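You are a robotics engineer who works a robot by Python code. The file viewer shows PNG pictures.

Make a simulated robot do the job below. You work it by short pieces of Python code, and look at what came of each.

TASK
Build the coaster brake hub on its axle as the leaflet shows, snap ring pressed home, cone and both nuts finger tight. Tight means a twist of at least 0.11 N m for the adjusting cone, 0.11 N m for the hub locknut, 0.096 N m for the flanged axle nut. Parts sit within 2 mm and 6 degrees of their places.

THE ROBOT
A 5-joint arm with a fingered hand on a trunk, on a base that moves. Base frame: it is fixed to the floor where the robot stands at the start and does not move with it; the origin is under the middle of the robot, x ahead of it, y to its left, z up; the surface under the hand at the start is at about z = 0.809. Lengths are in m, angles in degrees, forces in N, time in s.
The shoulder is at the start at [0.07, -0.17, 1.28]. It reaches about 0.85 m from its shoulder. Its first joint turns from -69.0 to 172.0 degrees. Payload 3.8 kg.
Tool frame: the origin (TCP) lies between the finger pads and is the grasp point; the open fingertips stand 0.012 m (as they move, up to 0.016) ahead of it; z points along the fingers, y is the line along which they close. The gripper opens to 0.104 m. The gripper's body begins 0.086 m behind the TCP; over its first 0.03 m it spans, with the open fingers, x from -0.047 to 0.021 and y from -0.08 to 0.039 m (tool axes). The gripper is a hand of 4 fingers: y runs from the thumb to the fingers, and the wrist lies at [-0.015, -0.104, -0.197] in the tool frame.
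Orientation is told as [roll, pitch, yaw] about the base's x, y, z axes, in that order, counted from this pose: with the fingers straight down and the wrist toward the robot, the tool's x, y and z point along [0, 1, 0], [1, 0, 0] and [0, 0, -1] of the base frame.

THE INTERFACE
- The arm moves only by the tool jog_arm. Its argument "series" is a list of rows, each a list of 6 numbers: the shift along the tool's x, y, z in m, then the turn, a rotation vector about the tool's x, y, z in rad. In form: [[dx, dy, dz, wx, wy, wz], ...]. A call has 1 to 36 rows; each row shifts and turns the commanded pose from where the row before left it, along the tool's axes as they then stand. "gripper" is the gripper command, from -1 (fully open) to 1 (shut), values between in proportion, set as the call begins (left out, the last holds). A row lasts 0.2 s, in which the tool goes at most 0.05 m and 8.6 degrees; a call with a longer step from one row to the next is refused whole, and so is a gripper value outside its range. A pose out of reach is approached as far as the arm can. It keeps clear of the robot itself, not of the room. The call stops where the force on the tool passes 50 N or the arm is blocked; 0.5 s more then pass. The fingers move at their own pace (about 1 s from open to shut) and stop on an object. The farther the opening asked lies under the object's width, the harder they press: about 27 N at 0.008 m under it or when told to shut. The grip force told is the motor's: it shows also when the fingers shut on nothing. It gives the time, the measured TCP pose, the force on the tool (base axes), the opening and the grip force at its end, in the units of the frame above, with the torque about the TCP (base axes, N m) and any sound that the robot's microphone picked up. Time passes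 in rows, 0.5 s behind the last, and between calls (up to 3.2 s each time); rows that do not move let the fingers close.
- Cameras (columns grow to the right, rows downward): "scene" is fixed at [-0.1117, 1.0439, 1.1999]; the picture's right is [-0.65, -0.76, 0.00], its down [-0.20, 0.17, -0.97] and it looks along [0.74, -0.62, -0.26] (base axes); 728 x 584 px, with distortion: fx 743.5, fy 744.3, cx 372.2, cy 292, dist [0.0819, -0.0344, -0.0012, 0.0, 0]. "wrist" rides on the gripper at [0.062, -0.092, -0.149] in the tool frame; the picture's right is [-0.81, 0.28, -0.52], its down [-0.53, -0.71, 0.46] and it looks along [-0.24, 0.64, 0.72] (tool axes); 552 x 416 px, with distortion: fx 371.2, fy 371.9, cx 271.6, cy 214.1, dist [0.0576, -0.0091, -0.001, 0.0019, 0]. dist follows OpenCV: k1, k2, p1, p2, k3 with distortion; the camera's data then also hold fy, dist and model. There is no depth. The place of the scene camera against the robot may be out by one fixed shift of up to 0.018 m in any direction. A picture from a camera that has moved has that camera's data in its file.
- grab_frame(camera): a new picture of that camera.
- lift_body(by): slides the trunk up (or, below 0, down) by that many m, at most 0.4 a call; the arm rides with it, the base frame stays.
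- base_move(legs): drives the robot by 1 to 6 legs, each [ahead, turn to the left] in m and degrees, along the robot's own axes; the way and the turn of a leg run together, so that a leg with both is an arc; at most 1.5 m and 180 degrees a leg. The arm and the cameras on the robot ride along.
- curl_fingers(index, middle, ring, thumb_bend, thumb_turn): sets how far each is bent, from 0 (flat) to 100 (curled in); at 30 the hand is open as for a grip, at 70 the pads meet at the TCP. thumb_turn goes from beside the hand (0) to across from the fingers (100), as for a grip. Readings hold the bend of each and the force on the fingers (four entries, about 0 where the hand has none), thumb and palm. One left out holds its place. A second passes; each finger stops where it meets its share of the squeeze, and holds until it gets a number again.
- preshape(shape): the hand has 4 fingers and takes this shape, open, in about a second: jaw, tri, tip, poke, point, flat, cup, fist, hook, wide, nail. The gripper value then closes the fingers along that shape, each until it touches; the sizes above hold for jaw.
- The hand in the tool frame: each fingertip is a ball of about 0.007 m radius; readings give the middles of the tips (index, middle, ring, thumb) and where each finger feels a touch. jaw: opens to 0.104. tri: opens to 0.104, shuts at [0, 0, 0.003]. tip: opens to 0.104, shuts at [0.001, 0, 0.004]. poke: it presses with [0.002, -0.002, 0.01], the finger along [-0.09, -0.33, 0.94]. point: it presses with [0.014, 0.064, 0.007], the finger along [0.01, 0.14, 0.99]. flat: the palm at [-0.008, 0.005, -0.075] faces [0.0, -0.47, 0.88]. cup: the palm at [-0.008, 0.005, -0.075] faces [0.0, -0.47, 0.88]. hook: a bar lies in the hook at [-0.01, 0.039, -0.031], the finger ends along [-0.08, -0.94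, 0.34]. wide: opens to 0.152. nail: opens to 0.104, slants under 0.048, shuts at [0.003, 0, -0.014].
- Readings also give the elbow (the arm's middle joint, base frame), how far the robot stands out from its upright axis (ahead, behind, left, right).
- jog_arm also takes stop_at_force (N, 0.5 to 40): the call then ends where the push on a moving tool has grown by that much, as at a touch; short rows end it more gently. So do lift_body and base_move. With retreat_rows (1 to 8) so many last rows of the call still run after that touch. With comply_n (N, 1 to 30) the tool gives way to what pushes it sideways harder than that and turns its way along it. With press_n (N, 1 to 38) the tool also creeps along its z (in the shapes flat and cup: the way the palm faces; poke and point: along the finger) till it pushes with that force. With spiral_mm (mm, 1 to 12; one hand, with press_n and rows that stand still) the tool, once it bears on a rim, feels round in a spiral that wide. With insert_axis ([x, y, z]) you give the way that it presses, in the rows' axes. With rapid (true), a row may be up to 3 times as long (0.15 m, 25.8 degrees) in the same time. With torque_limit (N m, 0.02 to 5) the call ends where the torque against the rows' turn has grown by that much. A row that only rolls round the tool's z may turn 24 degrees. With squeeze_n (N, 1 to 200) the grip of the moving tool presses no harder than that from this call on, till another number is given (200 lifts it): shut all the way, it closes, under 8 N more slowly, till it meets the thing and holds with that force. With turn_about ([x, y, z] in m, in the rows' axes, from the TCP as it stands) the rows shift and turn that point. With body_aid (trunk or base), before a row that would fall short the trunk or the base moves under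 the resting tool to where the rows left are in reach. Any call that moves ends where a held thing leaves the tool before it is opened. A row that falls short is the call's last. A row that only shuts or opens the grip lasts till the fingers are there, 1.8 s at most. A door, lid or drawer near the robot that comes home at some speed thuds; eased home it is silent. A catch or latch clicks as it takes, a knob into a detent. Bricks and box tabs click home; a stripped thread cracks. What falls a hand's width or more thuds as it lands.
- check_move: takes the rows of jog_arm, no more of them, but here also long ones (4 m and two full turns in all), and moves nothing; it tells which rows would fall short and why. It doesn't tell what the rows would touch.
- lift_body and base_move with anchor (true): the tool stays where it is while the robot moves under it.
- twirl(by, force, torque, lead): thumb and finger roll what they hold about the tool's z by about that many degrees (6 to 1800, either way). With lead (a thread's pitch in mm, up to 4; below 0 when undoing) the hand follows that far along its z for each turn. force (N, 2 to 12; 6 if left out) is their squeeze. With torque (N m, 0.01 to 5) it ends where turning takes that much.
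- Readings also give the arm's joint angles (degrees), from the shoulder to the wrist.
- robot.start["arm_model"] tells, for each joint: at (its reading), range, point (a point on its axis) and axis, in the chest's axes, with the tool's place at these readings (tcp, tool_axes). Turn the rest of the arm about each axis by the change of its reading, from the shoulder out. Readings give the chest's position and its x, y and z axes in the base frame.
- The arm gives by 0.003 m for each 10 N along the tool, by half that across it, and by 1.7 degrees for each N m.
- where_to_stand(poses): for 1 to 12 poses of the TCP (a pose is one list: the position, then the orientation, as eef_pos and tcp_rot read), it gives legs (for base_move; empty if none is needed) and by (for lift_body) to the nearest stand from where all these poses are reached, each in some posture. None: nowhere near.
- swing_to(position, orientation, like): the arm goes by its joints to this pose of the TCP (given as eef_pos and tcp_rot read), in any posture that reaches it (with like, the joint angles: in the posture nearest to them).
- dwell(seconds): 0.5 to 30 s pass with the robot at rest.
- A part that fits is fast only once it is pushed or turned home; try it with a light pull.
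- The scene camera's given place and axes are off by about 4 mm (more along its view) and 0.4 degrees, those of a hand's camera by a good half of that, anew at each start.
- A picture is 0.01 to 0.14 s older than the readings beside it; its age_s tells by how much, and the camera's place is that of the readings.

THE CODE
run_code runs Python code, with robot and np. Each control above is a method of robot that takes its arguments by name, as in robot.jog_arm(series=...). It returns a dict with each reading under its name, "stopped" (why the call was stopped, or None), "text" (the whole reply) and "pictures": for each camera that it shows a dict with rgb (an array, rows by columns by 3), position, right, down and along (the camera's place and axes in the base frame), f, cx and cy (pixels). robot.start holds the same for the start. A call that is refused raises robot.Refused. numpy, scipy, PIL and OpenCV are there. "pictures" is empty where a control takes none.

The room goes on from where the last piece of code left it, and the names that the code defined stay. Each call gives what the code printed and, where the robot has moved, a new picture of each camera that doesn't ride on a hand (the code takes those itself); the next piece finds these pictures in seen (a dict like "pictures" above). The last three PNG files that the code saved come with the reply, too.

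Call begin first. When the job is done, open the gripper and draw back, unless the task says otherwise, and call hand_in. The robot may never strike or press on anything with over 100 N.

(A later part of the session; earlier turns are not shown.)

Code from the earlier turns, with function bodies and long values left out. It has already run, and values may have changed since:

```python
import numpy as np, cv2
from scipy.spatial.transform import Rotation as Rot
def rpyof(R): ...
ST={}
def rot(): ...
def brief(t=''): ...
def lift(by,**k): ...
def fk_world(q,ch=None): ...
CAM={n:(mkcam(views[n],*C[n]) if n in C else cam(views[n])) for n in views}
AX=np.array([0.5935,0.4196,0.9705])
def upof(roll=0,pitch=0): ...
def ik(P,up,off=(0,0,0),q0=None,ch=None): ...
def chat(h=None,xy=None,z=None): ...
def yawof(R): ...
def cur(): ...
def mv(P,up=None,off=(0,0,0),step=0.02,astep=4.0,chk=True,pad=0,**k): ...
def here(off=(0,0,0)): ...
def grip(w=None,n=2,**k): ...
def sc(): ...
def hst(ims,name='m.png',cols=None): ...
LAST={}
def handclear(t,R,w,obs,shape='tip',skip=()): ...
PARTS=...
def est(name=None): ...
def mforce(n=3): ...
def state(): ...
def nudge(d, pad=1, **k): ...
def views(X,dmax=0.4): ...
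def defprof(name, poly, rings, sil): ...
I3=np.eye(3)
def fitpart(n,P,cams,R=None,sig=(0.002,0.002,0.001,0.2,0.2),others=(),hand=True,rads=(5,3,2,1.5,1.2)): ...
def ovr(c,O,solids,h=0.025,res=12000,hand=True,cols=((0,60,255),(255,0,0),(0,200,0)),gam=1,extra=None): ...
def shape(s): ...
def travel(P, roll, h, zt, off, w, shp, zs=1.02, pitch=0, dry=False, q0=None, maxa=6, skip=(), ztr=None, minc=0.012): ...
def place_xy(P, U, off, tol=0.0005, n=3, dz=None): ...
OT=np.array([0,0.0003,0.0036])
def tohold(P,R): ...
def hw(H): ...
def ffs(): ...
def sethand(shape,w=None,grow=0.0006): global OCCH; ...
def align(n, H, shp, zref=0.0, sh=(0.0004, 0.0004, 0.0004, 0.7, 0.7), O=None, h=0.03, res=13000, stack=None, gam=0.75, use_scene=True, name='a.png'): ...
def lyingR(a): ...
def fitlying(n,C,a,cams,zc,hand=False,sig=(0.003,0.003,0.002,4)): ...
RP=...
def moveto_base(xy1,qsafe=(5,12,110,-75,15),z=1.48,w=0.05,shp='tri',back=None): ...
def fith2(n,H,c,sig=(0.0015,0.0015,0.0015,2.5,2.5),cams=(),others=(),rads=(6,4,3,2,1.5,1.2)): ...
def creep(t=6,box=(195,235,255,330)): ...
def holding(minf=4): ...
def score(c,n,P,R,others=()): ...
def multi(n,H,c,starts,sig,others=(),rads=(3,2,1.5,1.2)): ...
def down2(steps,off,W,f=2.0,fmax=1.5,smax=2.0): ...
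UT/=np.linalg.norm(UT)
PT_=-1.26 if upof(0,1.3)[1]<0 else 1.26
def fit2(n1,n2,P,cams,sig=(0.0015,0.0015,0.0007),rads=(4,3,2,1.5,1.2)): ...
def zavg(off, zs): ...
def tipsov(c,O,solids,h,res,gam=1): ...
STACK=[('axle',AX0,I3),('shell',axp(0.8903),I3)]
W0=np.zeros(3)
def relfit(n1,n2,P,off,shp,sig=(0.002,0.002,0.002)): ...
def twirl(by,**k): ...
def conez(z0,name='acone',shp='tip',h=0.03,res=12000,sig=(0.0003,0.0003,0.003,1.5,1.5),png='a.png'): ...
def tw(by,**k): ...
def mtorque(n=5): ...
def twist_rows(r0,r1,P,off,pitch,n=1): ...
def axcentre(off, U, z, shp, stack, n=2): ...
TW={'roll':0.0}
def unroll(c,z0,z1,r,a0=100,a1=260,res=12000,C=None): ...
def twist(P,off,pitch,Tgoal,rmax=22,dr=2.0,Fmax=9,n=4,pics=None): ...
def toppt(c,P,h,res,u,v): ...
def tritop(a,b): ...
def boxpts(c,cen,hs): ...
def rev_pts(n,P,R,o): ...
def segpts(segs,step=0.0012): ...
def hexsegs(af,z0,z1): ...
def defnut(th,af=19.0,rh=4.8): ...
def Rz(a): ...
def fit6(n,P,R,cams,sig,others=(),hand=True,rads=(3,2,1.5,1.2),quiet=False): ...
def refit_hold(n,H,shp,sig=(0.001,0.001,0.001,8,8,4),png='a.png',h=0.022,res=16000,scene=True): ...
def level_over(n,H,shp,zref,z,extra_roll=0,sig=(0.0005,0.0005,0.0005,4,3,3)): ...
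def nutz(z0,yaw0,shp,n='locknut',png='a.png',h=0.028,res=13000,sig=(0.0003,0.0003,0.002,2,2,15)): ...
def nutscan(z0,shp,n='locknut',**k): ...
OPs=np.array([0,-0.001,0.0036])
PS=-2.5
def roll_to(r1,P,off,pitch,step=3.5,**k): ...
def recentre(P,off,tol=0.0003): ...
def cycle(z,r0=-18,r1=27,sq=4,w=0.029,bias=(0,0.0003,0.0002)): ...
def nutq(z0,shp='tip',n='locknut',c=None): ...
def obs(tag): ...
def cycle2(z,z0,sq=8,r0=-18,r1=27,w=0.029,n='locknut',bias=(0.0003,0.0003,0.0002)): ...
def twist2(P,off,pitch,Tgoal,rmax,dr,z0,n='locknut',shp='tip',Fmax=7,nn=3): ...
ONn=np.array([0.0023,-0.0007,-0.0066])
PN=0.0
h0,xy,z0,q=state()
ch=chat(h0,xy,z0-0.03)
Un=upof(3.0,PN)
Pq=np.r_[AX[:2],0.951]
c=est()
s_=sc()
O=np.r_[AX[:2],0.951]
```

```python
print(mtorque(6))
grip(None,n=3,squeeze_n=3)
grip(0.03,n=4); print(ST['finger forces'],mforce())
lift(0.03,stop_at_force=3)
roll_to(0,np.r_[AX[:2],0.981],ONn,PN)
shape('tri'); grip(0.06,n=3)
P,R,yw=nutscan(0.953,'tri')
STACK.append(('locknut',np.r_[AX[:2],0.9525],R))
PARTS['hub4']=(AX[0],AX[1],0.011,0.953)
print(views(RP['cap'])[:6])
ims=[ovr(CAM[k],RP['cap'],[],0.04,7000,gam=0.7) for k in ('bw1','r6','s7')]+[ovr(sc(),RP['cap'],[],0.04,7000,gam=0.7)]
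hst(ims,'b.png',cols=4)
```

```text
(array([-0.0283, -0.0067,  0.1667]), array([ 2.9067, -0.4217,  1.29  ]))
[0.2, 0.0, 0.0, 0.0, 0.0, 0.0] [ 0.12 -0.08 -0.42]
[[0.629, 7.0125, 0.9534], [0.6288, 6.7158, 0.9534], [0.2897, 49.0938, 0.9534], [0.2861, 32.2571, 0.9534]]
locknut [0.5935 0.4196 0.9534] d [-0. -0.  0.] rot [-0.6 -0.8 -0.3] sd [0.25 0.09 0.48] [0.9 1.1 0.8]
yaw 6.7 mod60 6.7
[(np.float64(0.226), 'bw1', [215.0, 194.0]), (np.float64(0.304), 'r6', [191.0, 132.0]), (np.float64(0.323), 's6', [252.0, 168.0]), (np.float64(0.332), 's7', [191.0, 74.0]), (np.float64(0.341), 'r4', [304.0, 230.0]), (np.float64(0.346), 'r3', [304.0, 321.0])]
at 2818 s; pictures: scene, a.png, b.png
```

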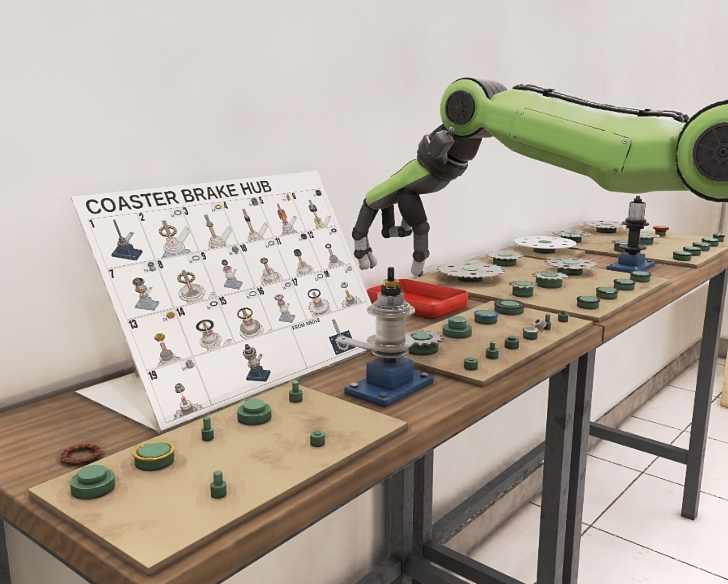

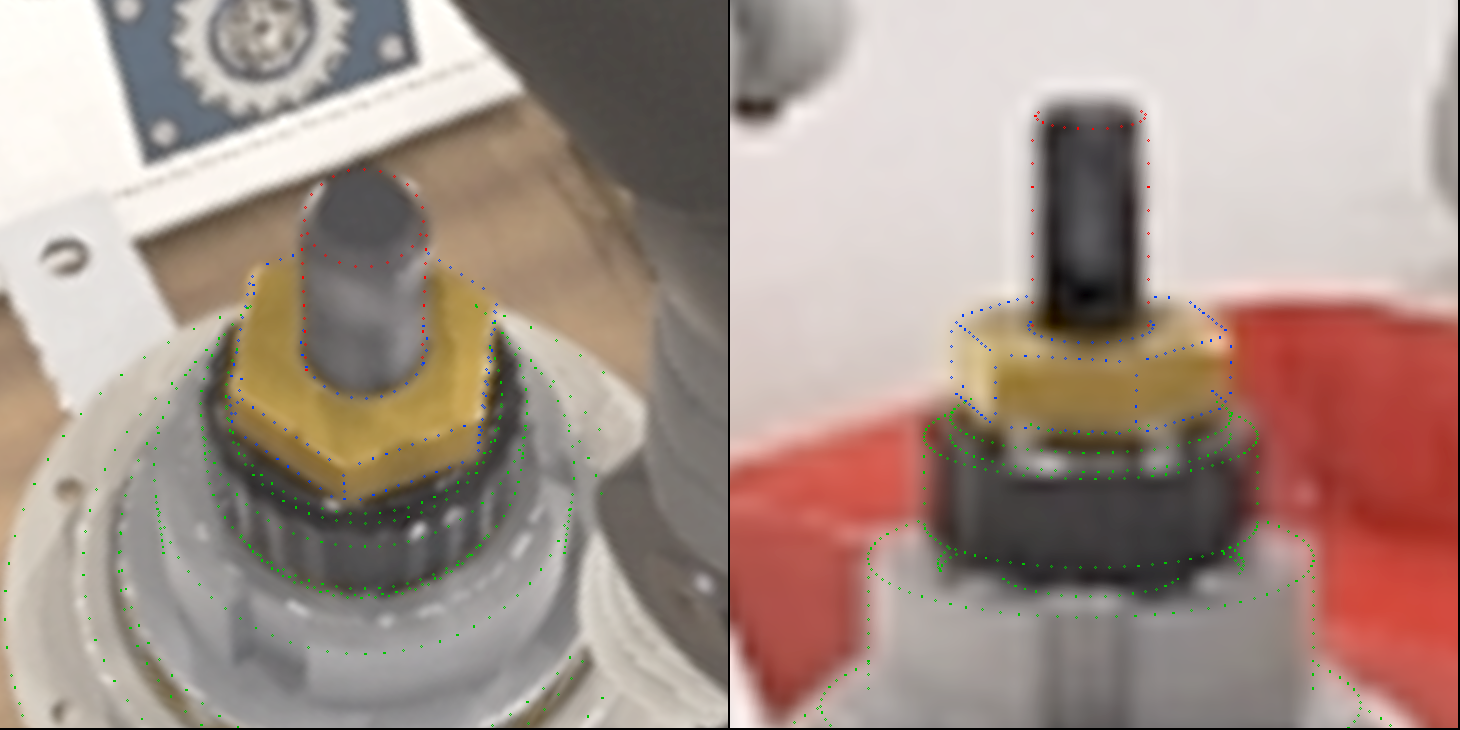

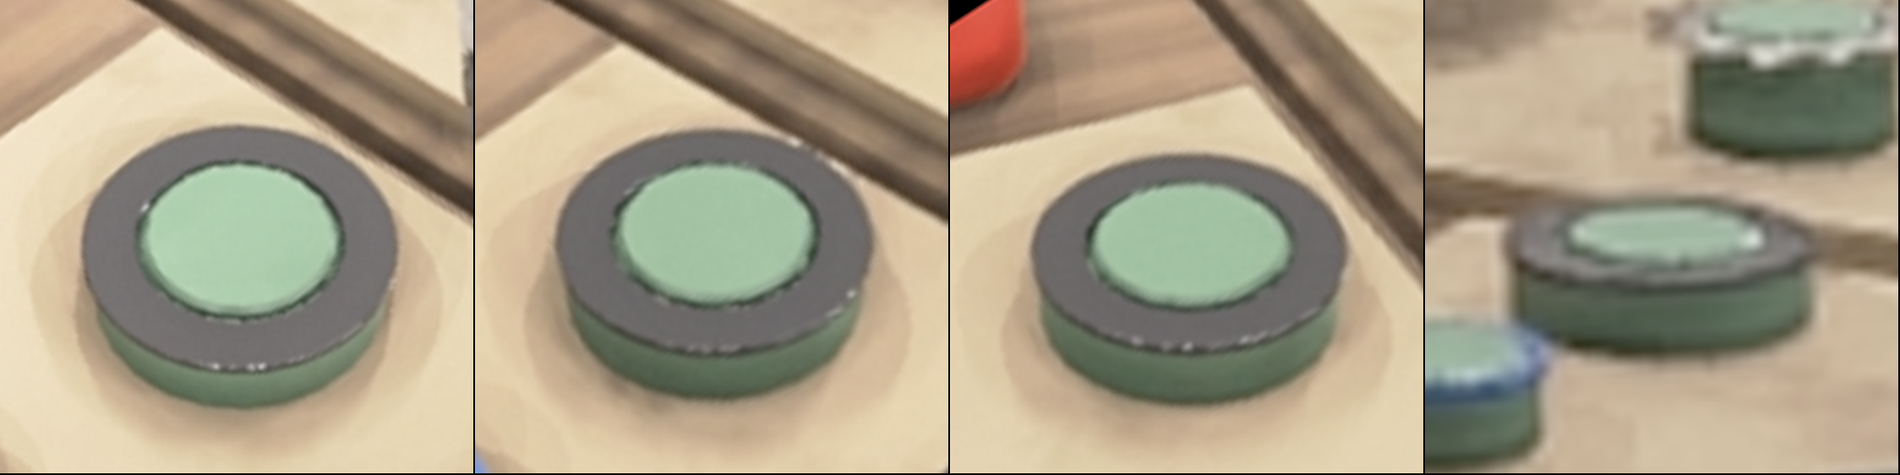

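```python
defprof('cap',[[17.7,-0.75],[26.6,-0.75],[26.6,0.75],[17.7,0.75]],[[26.6,0.75],[17.7,0.75],[26.6,-0.75]],[])
defprof('cappeg',[[0,-13],[25.6,-13],[25.6,-0.8],[16.6,-0.8],[16.6,2],[0,2]],[[25.6,-13],[16.4,1.9]],[[25.6,-12,25.6,-2]])
sethand('tri')
Pcap=fit2('cap','cappeg',RP['cap']-[0,0,0.001],[CAM[k] for k in ('bw1','r6','s7','s6')])
ims=[ovr(CAM[k],Pcap,[('cap',Pcap,I3),('cappeg',Pcap,I3)],0.033,13000,gam=0.7) for k in ('bw1','s7')]
hst(ims,'b.png')
grip(0.07,n=3)
Pc=np.r_[Pcap[:2],0.86]
travel(Pc,0,-3,1.25,OT,0.07,'tri',zs=1.0,pitch=PT_)
c=place_xy(Pc,UT,OT); print(c['n'],here(OT),ST['fingertips']); CAM['cap1']=c
sethand('tri')
Q=fit2('cap','cappeg',Pcap,[c])
hst([tipsov(c,Q,[('cap',Q,I3),('cappeg',Q,I3)],0.05,9000)],'a.png')
```

```text
cap [0.712  0.0303 0.8229] [ 0.2 -0.6 -0.8]
travel (0.0389, (38.9, 'index0', 'axle'), (0.133, 'wrist-axle'), [0.594, 0.391, 1.004]) 1.003 psi -27.9 q [51.0, 16.0, 41.0, -57.0, 16.0] end (0.0288, (28.8, 'thumb0', 'cap'), (0.112, 'wrist-table'))
 t 2830.4 p [0.7114, 0.0301, 0.8646] rpy [-0.1, -1.3, -27.7] F [-0.6, -0.2, 0.3] T [-0.03, -0.03, 0.0] op 0.0704 g 0.0 q [51.2, 15.7, 41.3, -56.4, 15.7] base [0.004, 0.4222, -2.8] cz 1.2517
0 [0.7121 0.0302 0.8606] [[0.0084, 0.0419, 0.0044], [-0.0089, 0.0424, 0.0037], [-0.0245, -0.0077, -0.0558], [0.0002, -0.0431, 0.0019]]
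cap [0.7116 0.0307 0.8234] [-0.3  0.5  0.5]
at 2830 s; pictures: scene, b.png, a.png
```

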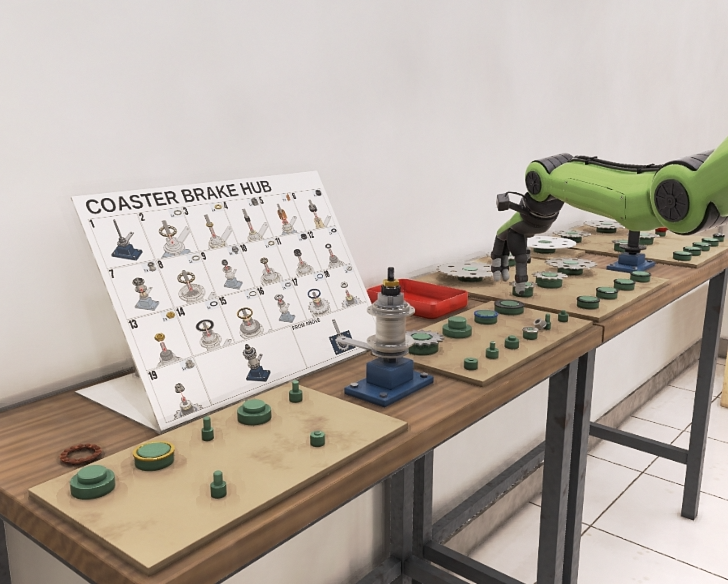

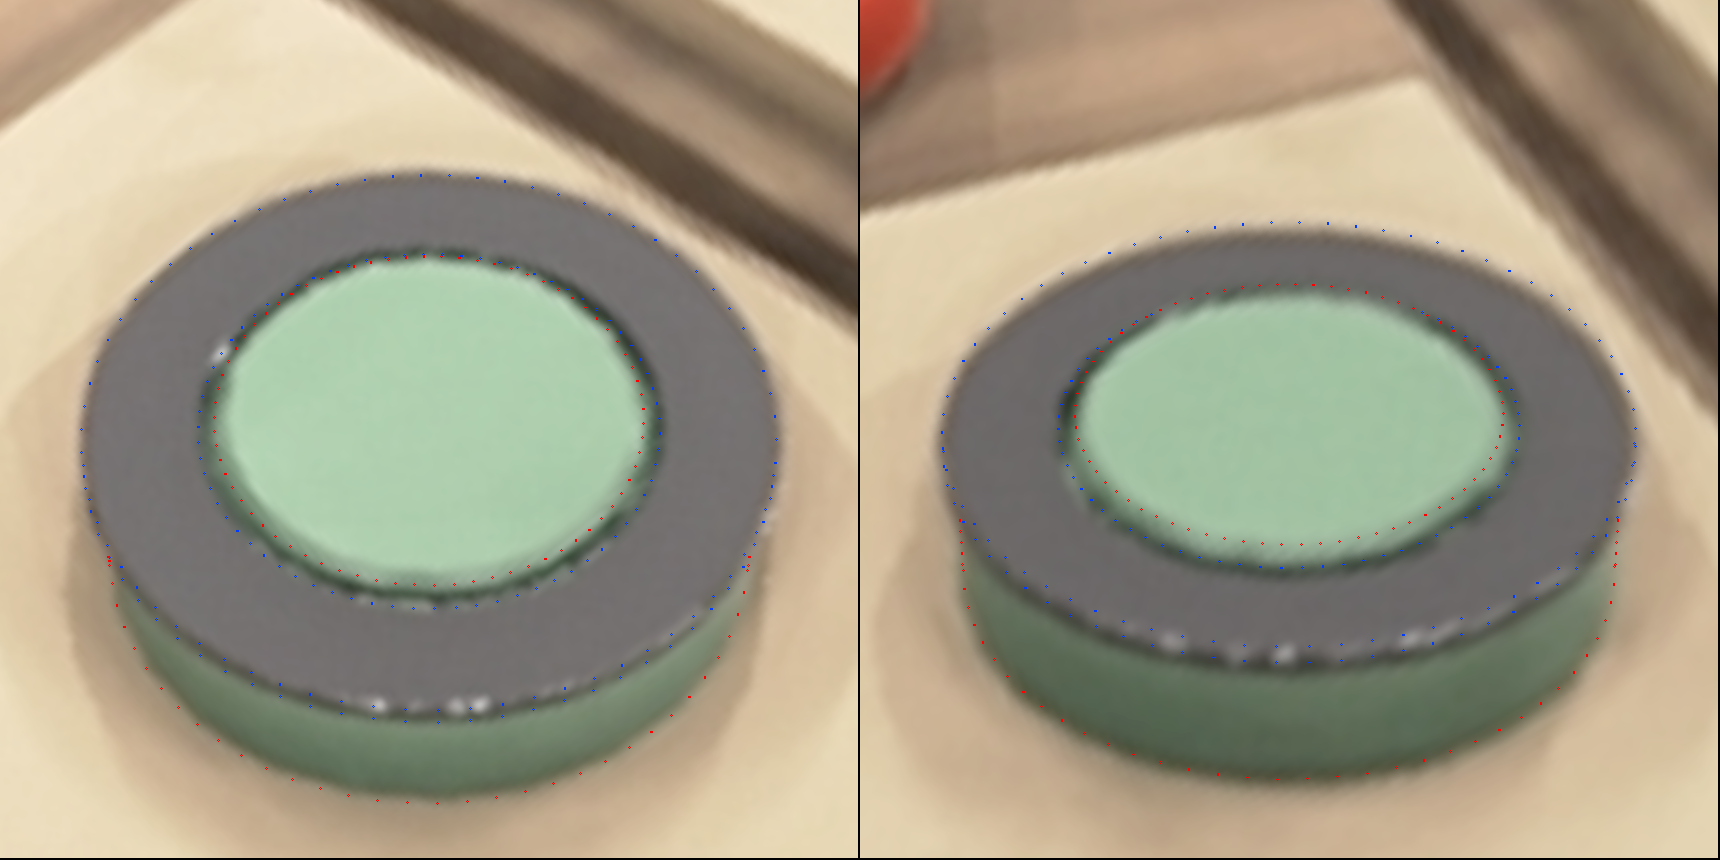

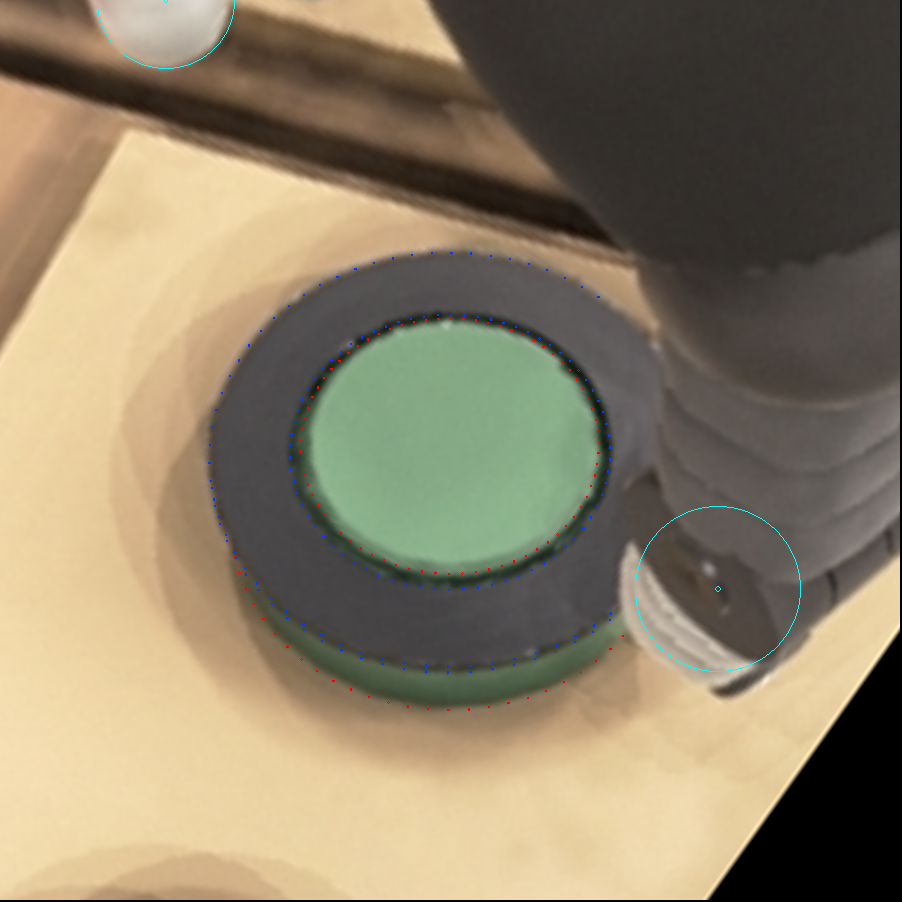

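```python
defprof('cappeg',[[0,-13],[25.1,-13],[25.1,-0.8],[16.6,-0.8],[16.6,2],[0,2]],[[25.1,-13],[16.4,1.9]],[[25.1,-12,25.1,-2]])
m=zavg(OT,[0.012,0.008,0.005,0.004,0.003])
c,Q,d=relfit('cap','cappeg',Pcap,OT,'tri')
grip(0.06,n=3); print(ST['fingertips'])
m=zavg(OT,[0.002,0.0015,0.001])
c,Q,d=relfit('cap','cappeg',Pcap,OT,'tri')
t,Rt=cur(); print(np.round(t+np.array(ST['fingertips'])@Rt.T,4))
s_=sc()
hst([tipsov(c,Q,[('cap',Q,I3),('cappeg',Q,I3)],0.05,8000),tipsov(s_,Q,[('cap',Q,I3),('cappeg',Q,I3)],0.05,8000)],'a.png')
```

```text
avg [0.7124 0.0293 0.8279] [0.4 0.2 0.4]
cap [0.711  0.0305 0.8225] [-1.   0.2 -0.4]
part in tool frame rel off (mm) [ 0.57 -1.13  5.52] world [-0.62  0.96 -5.54]
[[0.0083, 0.038, 0.0035], [-0.0086, 0.0376, 0.0041], [-0.025, -0.0069, -0.0549], [-0.0001, -0.0379, 0.0034]]
avg [0.7121 0.0294 0.8236] [0.5 0.6 0.4]
cap [0.7118 0.0303 0.8226] [-0.2  0.1 -0.4]
part in tool frame rel off (mm) [ 0.24 -0.69  0.59] world [-0.49  0.52 -0.61]
[[0.7495 0.0196 0.8242]
 [0.7413 0.0048 0.8236]
 [0.6931 0.0118 0.8815]
 [0.6784 0.0475 0.8225]]
at 2839 s; pictures: scene, a.png
```

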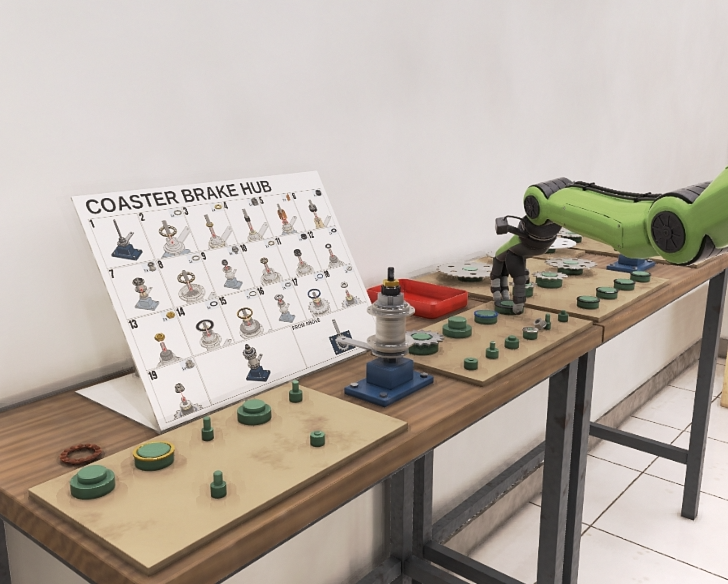

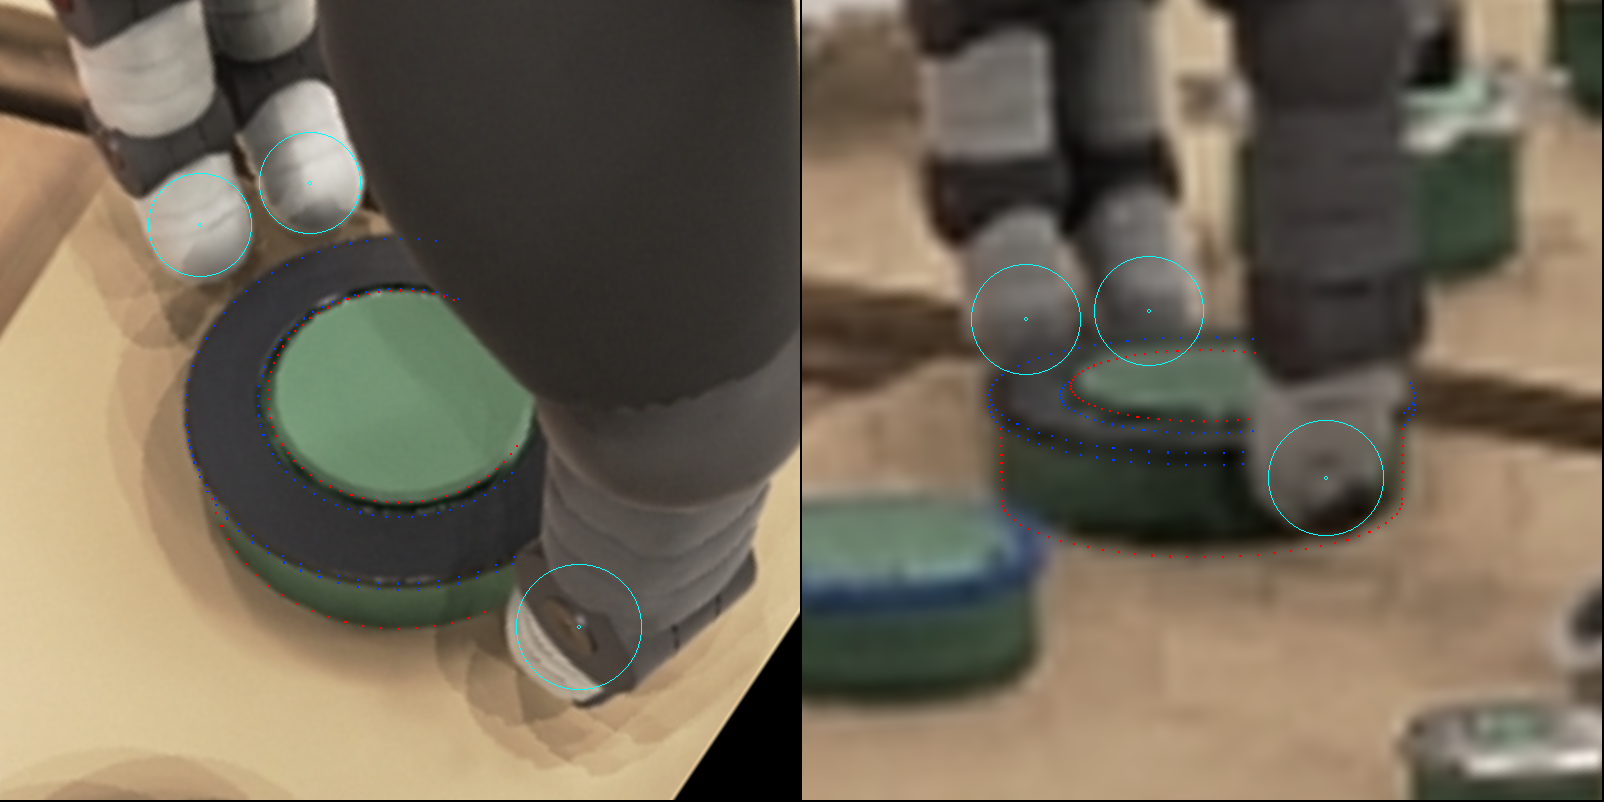

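```python
lift(-0.0008); nudge([-0.0003,0.0004,0])
grip(None,n=8,squeeze_n=3); brief(); print(ST['stopped'],ST['finger forces'],ST['fingertips'],ST.get('touch'))
c=est(); sethand('tri')
P_,R_=fitpart('cap',Q,[c],others=[('cappeg',Q,I3)],sig=(0.002,0.002,0.002,2,2))
HC=tohold(P_,R_)
t,Rt=cur(); print(np.round(t+np.array(ST['fingertips'])@Rt.T,4))
if 0.04<ST['opening']<0.056 and not ST['stopped']:
    for d in (0.002,0.003):
        lift(d,stop_at_force=3); print(ST['stopped'],ST['finger forces'],ST['opening'])
c=est(); sethand('tri')
HC=fith2('cap',HC,c,(0.001,0.001,0.001,3,3))
P_,R_=hw(HC); s_=sc()
hst([tipsov(c,P_,[('cap',P_,R_)],0.05,8000),tipsov(s_,P_,[('cap',P_,R_)],0.05,8000)],'a.png')
```

```text
t 2842.3 p [0.7116, 0.0313, 0.826] rpy [-0.1, -1.3, -27.8] F [0.3, -1.0, -0.2] T [0.03, 0.03, 0.0] op 0.0487 g 3.4 q [51.0, 15.7, 41.8, -56.6, 15.8] base [0.004, 0.4222, -2.8] cz 1.2145
None [1.5, 1.8, 0.0, 0.0, 2.6, 0.0] [[0.0093, 0.0311, 0.004], [-0.0084, 0.0312, 0.004], [-0.0256, -0.0059, -0.0594], [-0.0001, -0.0331, 0.0029]] [[0.0076, 0.0254, 0.0044], [-0.0072, 0.0262, 0.0031], None, [-0.0001, -0.0277, 0.0029]]
cap [0.7115 0.0314 0.8222] d [-0.3  1.  -0.4] sd [0.56 0.61 1.14] tilt [-0.5 -0.9]
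[[0.7433 0.0246 0.8227]
 [0.7351 0.0089 0.8228]
 [0.6931 0.0118 0.8853]
 [0.6821 0.0462 0.8223]]
None [1.4, 1.6, 0.0, 0.0, 3.0, 0.0] 0.0487
None [1.5, 1.7, 0.1, 0.0, 2.9, 0.0] 0.0487
hold [ 0.7 -0.8  3.7] axis [ 0.008 -0.027 -1.   ] sd [0.2  0.5  0.77] [0.68 0.8 ]
at 2844 s; pictures: scene, a.png
```

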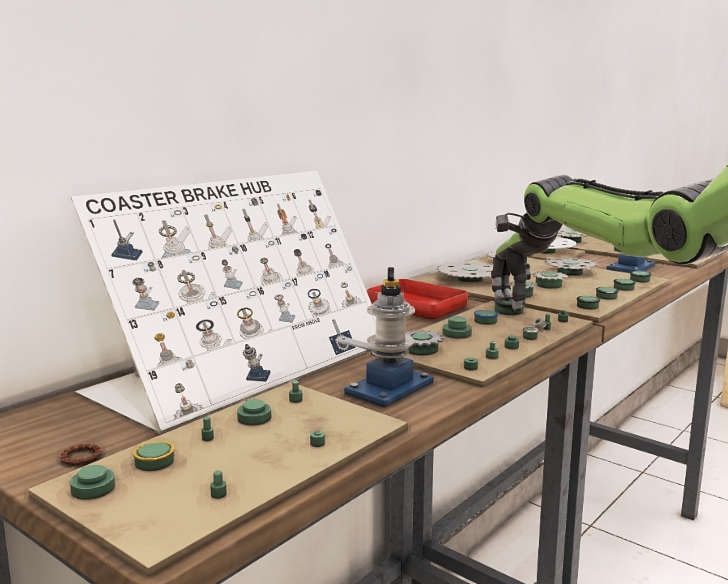

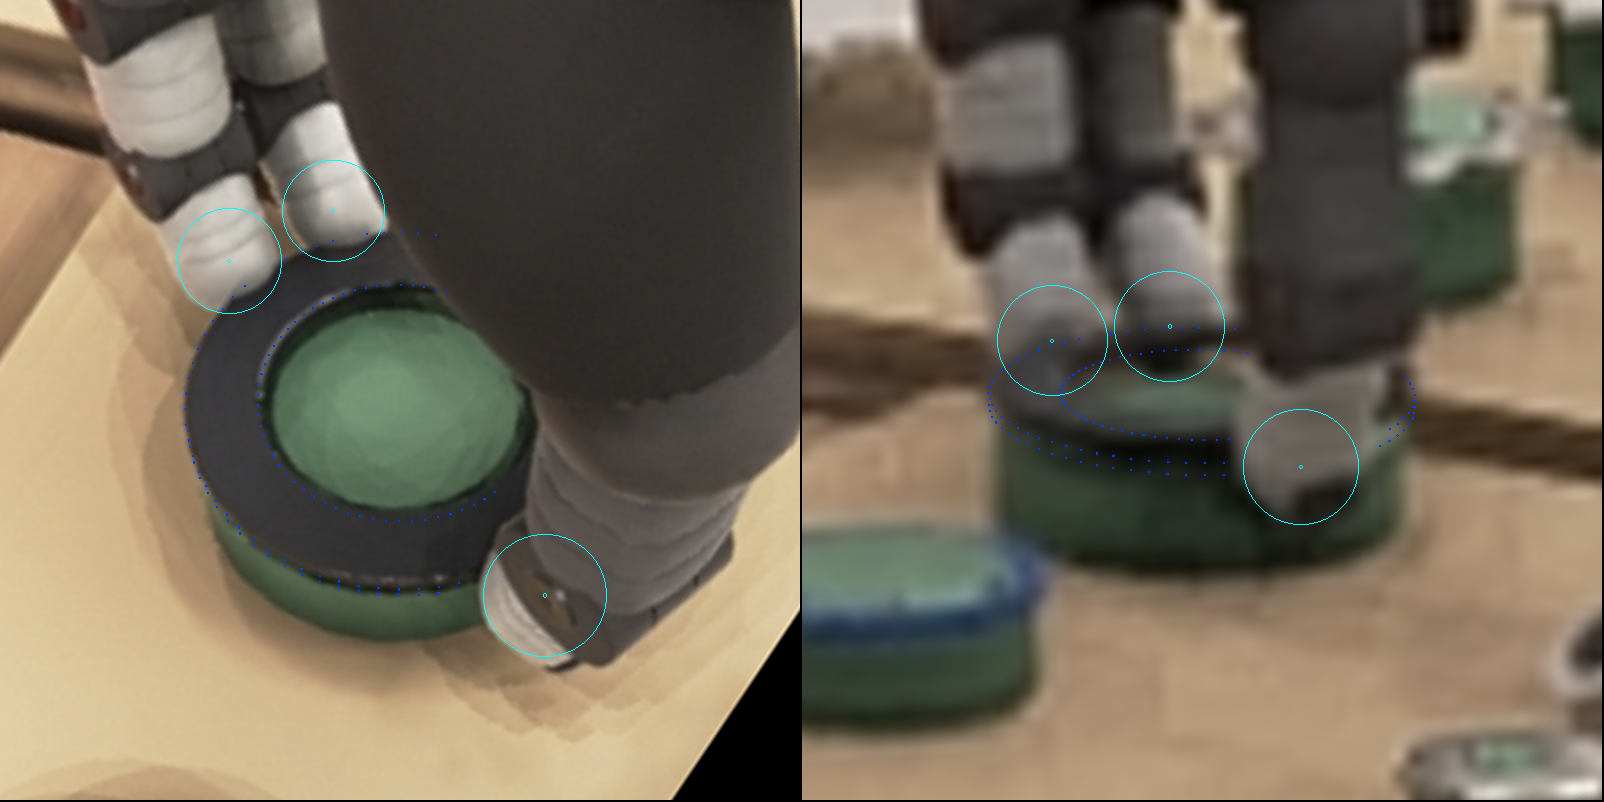

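```python
lift(0.04); print(ST['finger forces'],ST['opening'])
c=est(); sethand('tri')
HC=(np.array([0.0003,-0.0008,0.0035]),Rot.from_rotvec([0.02,0,0]).as_matrix()@np.diag([1.,-1,-1])); print(HC[1][:,2])
HC=fith2('cap',HC,c,(0.001,0.001,0.0006,2,2))
P_,R_=hw(HC); a=tipsov(c,P_,[('cap',P_,R_)],0.04,10000); hst([a],'b.png')
OC=HC[0].copy()
PARTS['cap']=(0.712,0.0303,0.0252,0.825)
Pa=np.r_[AX[:2],0.985]
travel(Pa,0,12,1.45,OC,0.05,'tri',zs=1.0,pitch=PT_)
c=place_xy(Pa,UT,OC); print(c['n'],here(OC))
e=align('cap',HC,'tri',0,h=0.05,res=7500)
print(ST['finger forces'])
```

```text
[1.5, 1.6, 0.0, 0.0, 2.9, 0.0] 0.0487
[ 0.      0.02   -0.9998]
hold [ 0.6 -0.3  3.2] axis [ 0.007  0.006 -1.   ] sd [0.14 0.32 0.51] [0.49 0.63]
travel (0.0318, (31.8, 'thumb0', 'axle'), (0.126, 'wrist-axle'), [0.594, 0.419, 1.003]) 1.003 psi 16.6 q [15.0, -3.0, 91.0, -68.0, -5.0] end (0.0226, (22.6, 'thumb0', 'axle'), (0.112, 'wrist-axle'))
 t 2855.9 p [0.5916, 0.4221, 0.9871] rpy [0.0, -1.4, 16.9] F [0.5, 0.3, -0.7] T [0.0, 0.04, 0.02] op 0.048 g 3.1 q [14.9, -3.2, 91.3, -68.0, -5.0] base [0.0004, 0.4257, 12.0] cz 1.4507
61 [0.5935 0.4198 0.9838]
n 61 off [-0.22 -0.39] z 0.9829 dhold [-0.3 -0.4 -0.5] cam [ 0.1 -0.2 -0.4] axis [-1.  -0.5]
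[1.4, 1.5, 0.0, 0.0, 2.8, 0.1]
at 2857 s; pictures: scene, b.png, a.png
```

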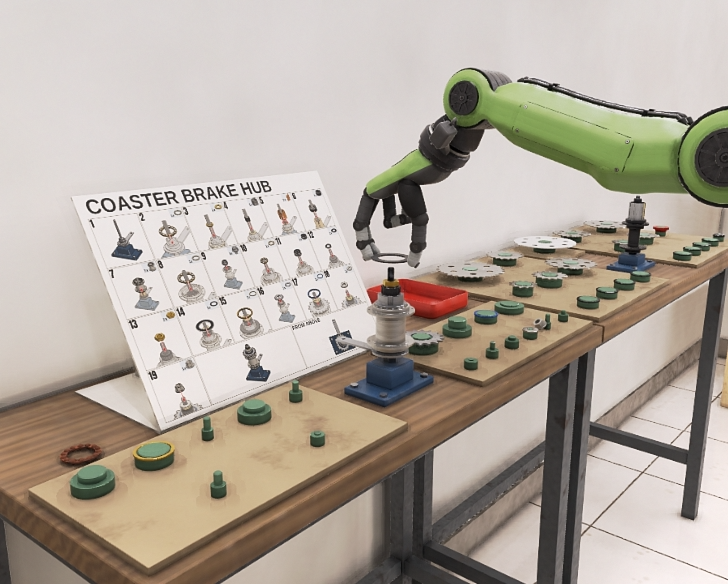

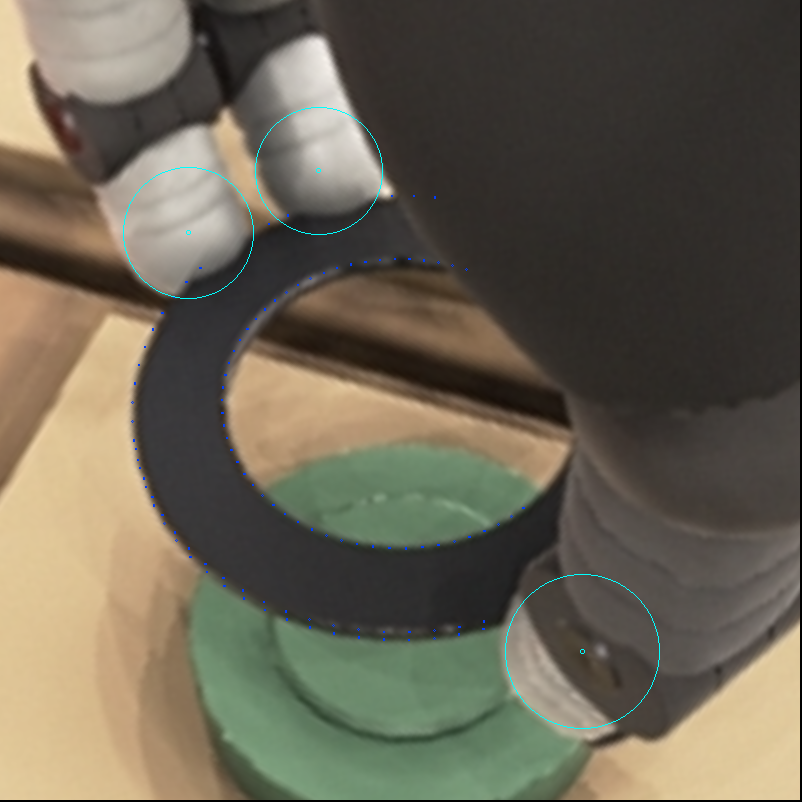

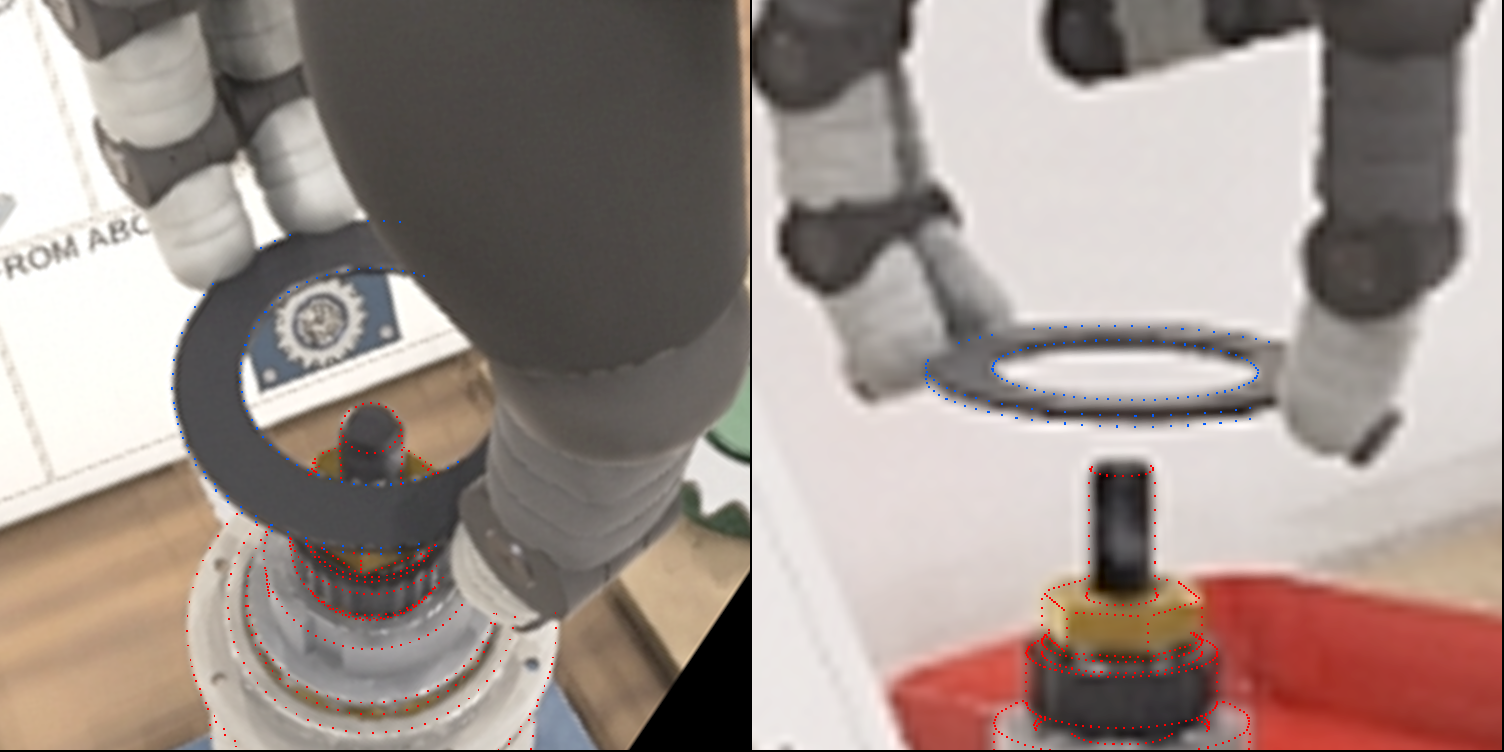

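```python
down2([0.015,0.015,0.01,0.004],OC,W0,f=2.5,fmax=1.2)
e=align('cap',HC,'tri',0,h=0.04,res=9500)
print(ST['finger forces'])
```

```text
[0.5926 0.419  0.9688] [ 0.31  0.07 -0.48] [1.5, 1.5, 0.1, 0.1, 2.8, 0.0] 
[0.5928 0.4194 0.9545] [-0.03 -0.25 -0.12] [1.5, 1.4, 0.0, 0.0, 2.8, 0.1] 
[0.5937 0.42   0.9444] [-0.1  -0.02 -0.68] [1.6, 1.5, 0.1, 0.0, 2.9, 0.1] 
[0.5933 0.4191 0.94  ] [ 0.1 -0.3 -0.5] [1.5, 1.6, 0.0, 0.0, 2.9, 0.1] 
n 41 off [-1.11 -0.93] z 0.9398 dhold [-0.3 -0.4  0.1] cam [-0.2 -0.2 -0.4] axis [-1.   0.3]
[1.5, 1.6, 0.0, 0.0, 2.9, 0.1]
at 2865 s; pictures: scene, a.png
```

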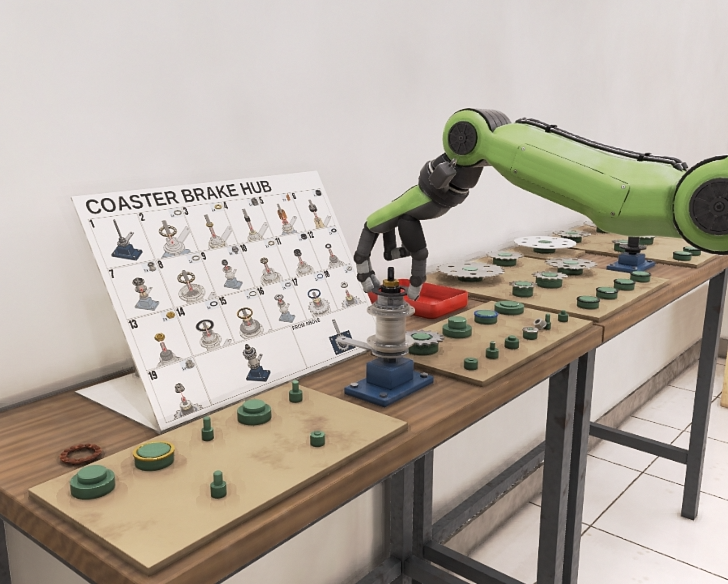

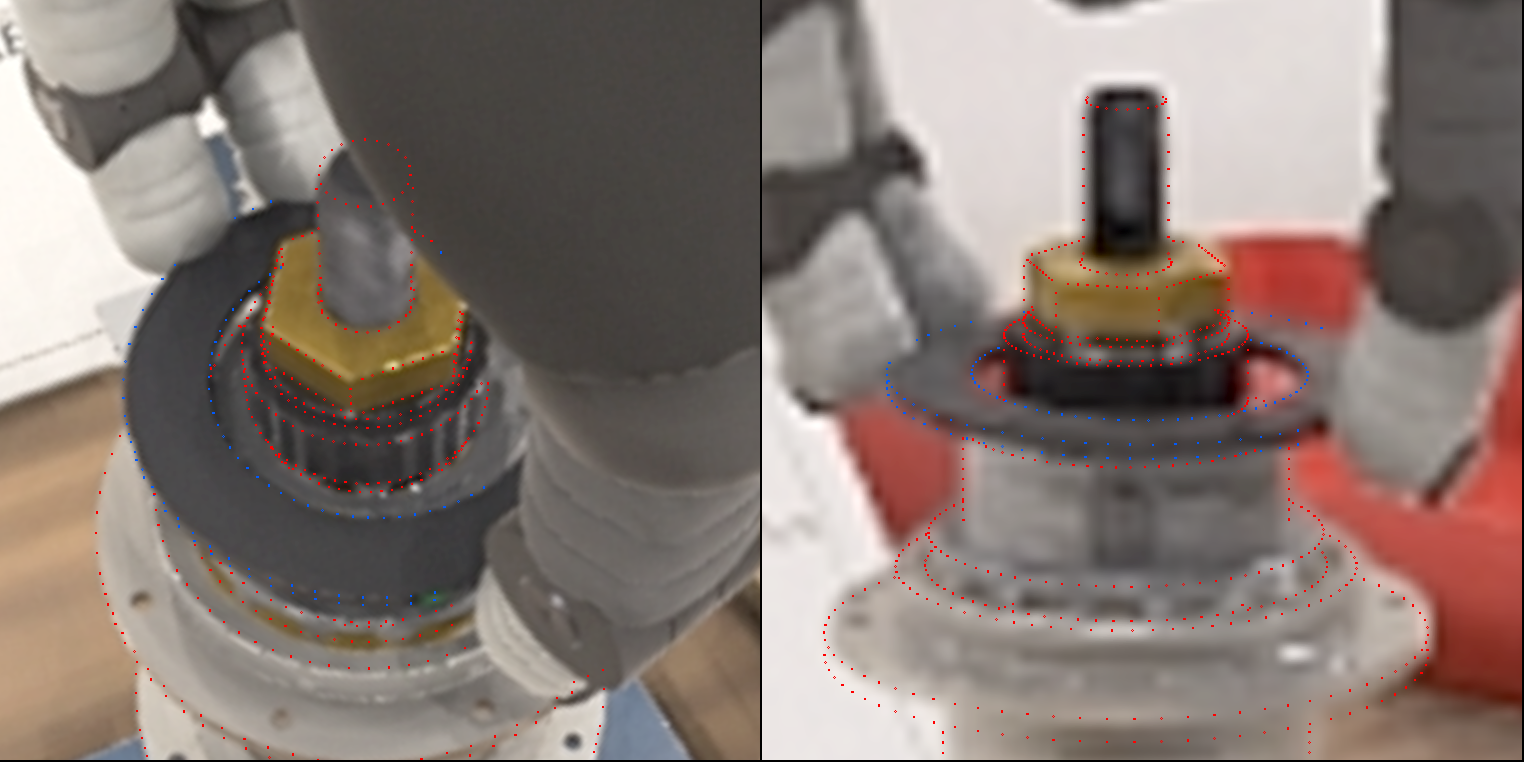

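```python
HC=LAST['H']; OC=HC[0].copy()
nudge([0.0009,0.0009,0])
down2([0.002],OC,W0,f=2.5,fmax=1.2)
e=align('cap',HC,'tri',0,h=0.04,res=9500)
```

```text
[0.594  0.4208 0.9386] [-0.06  0.24 -0.52] [1.5, 1.5, 0.0, 0.0, 2.8, 0.0] 
n 41 off [ 0.51 -0.03] z 0.9375 dhold [-0.1 -0.1  0.2] cam [-0.1 -0.2 -0.5] axis [-0.8  0.3]
at 2867 s; pictures: scene, a.png
```

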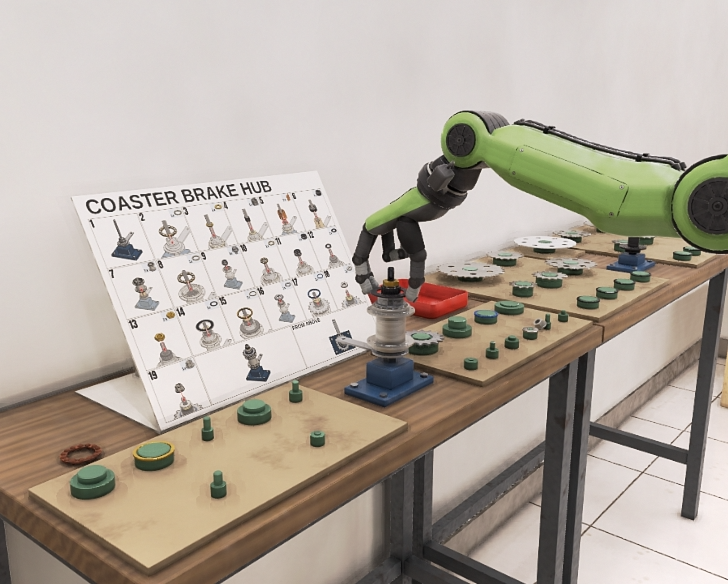

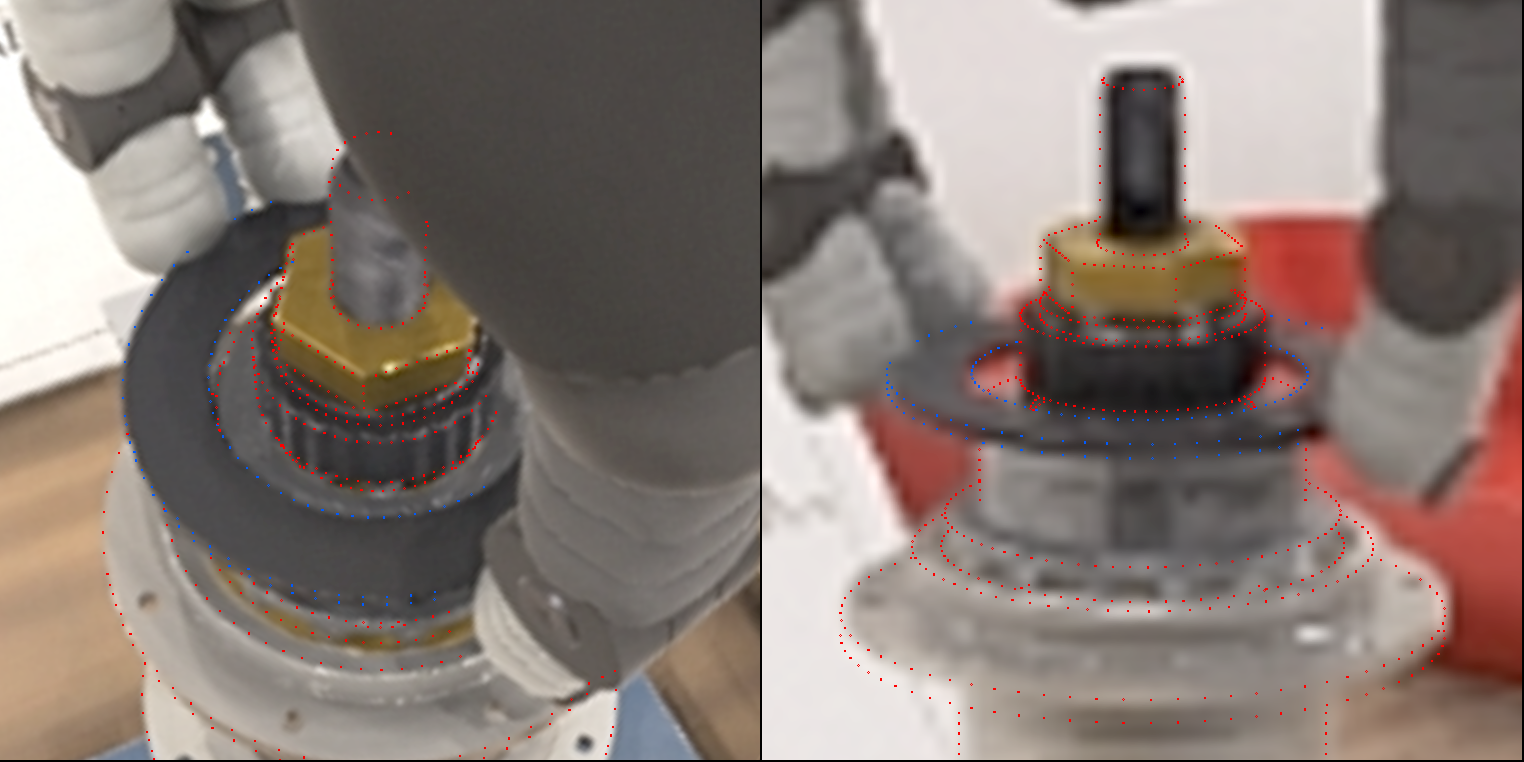

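```python
nudge([-0.0004,0.0001,0])
down2([0.0012,0.001,0.001,0.001],OC,W0+[0,0,-0.2],f=2.0,fmax=0.7)
e=align('cap',HC,'tri',0,h=0.04,res=9500); print(ST.get('touch'))
```

```text
[0.5928 0.4202 0.9363] [ 0.17  0.18 -0.16] [1.5, 1.5, 0.0, 0.0, 2.8, 0.1] 
[0.593  0.4206 0.9355] [-0.1  -0.05  0.06] [1.4, 1.5, 0.0, 0.0, 2.7, 0.1] 
[0.5926 0.4194 0.9339] [ 0.2  -0.24  0.24] [1.5, 1.5, 0.0, 0.1, 2.8, 0.0] 
[0.5939 0.4189 0.9334] [0.13 0.32 0.04] [1.5, 1.6, 0.0, 0.0, 2.8, 0.0] 
n 40 off [ 0.12 -0.19] z 0.933 dhold [-0.2 -0.1  0.2] cam [-0.2 -0.1 -0.4] axis [-1.2  0.1]
[[0.0065, 0.0248, 0.0033], [-0.0065, 0.0262, 0.0046], None, [0.0, -0.0267, 0.0043]]
at 2873 s; pictures: scene, a.png
```

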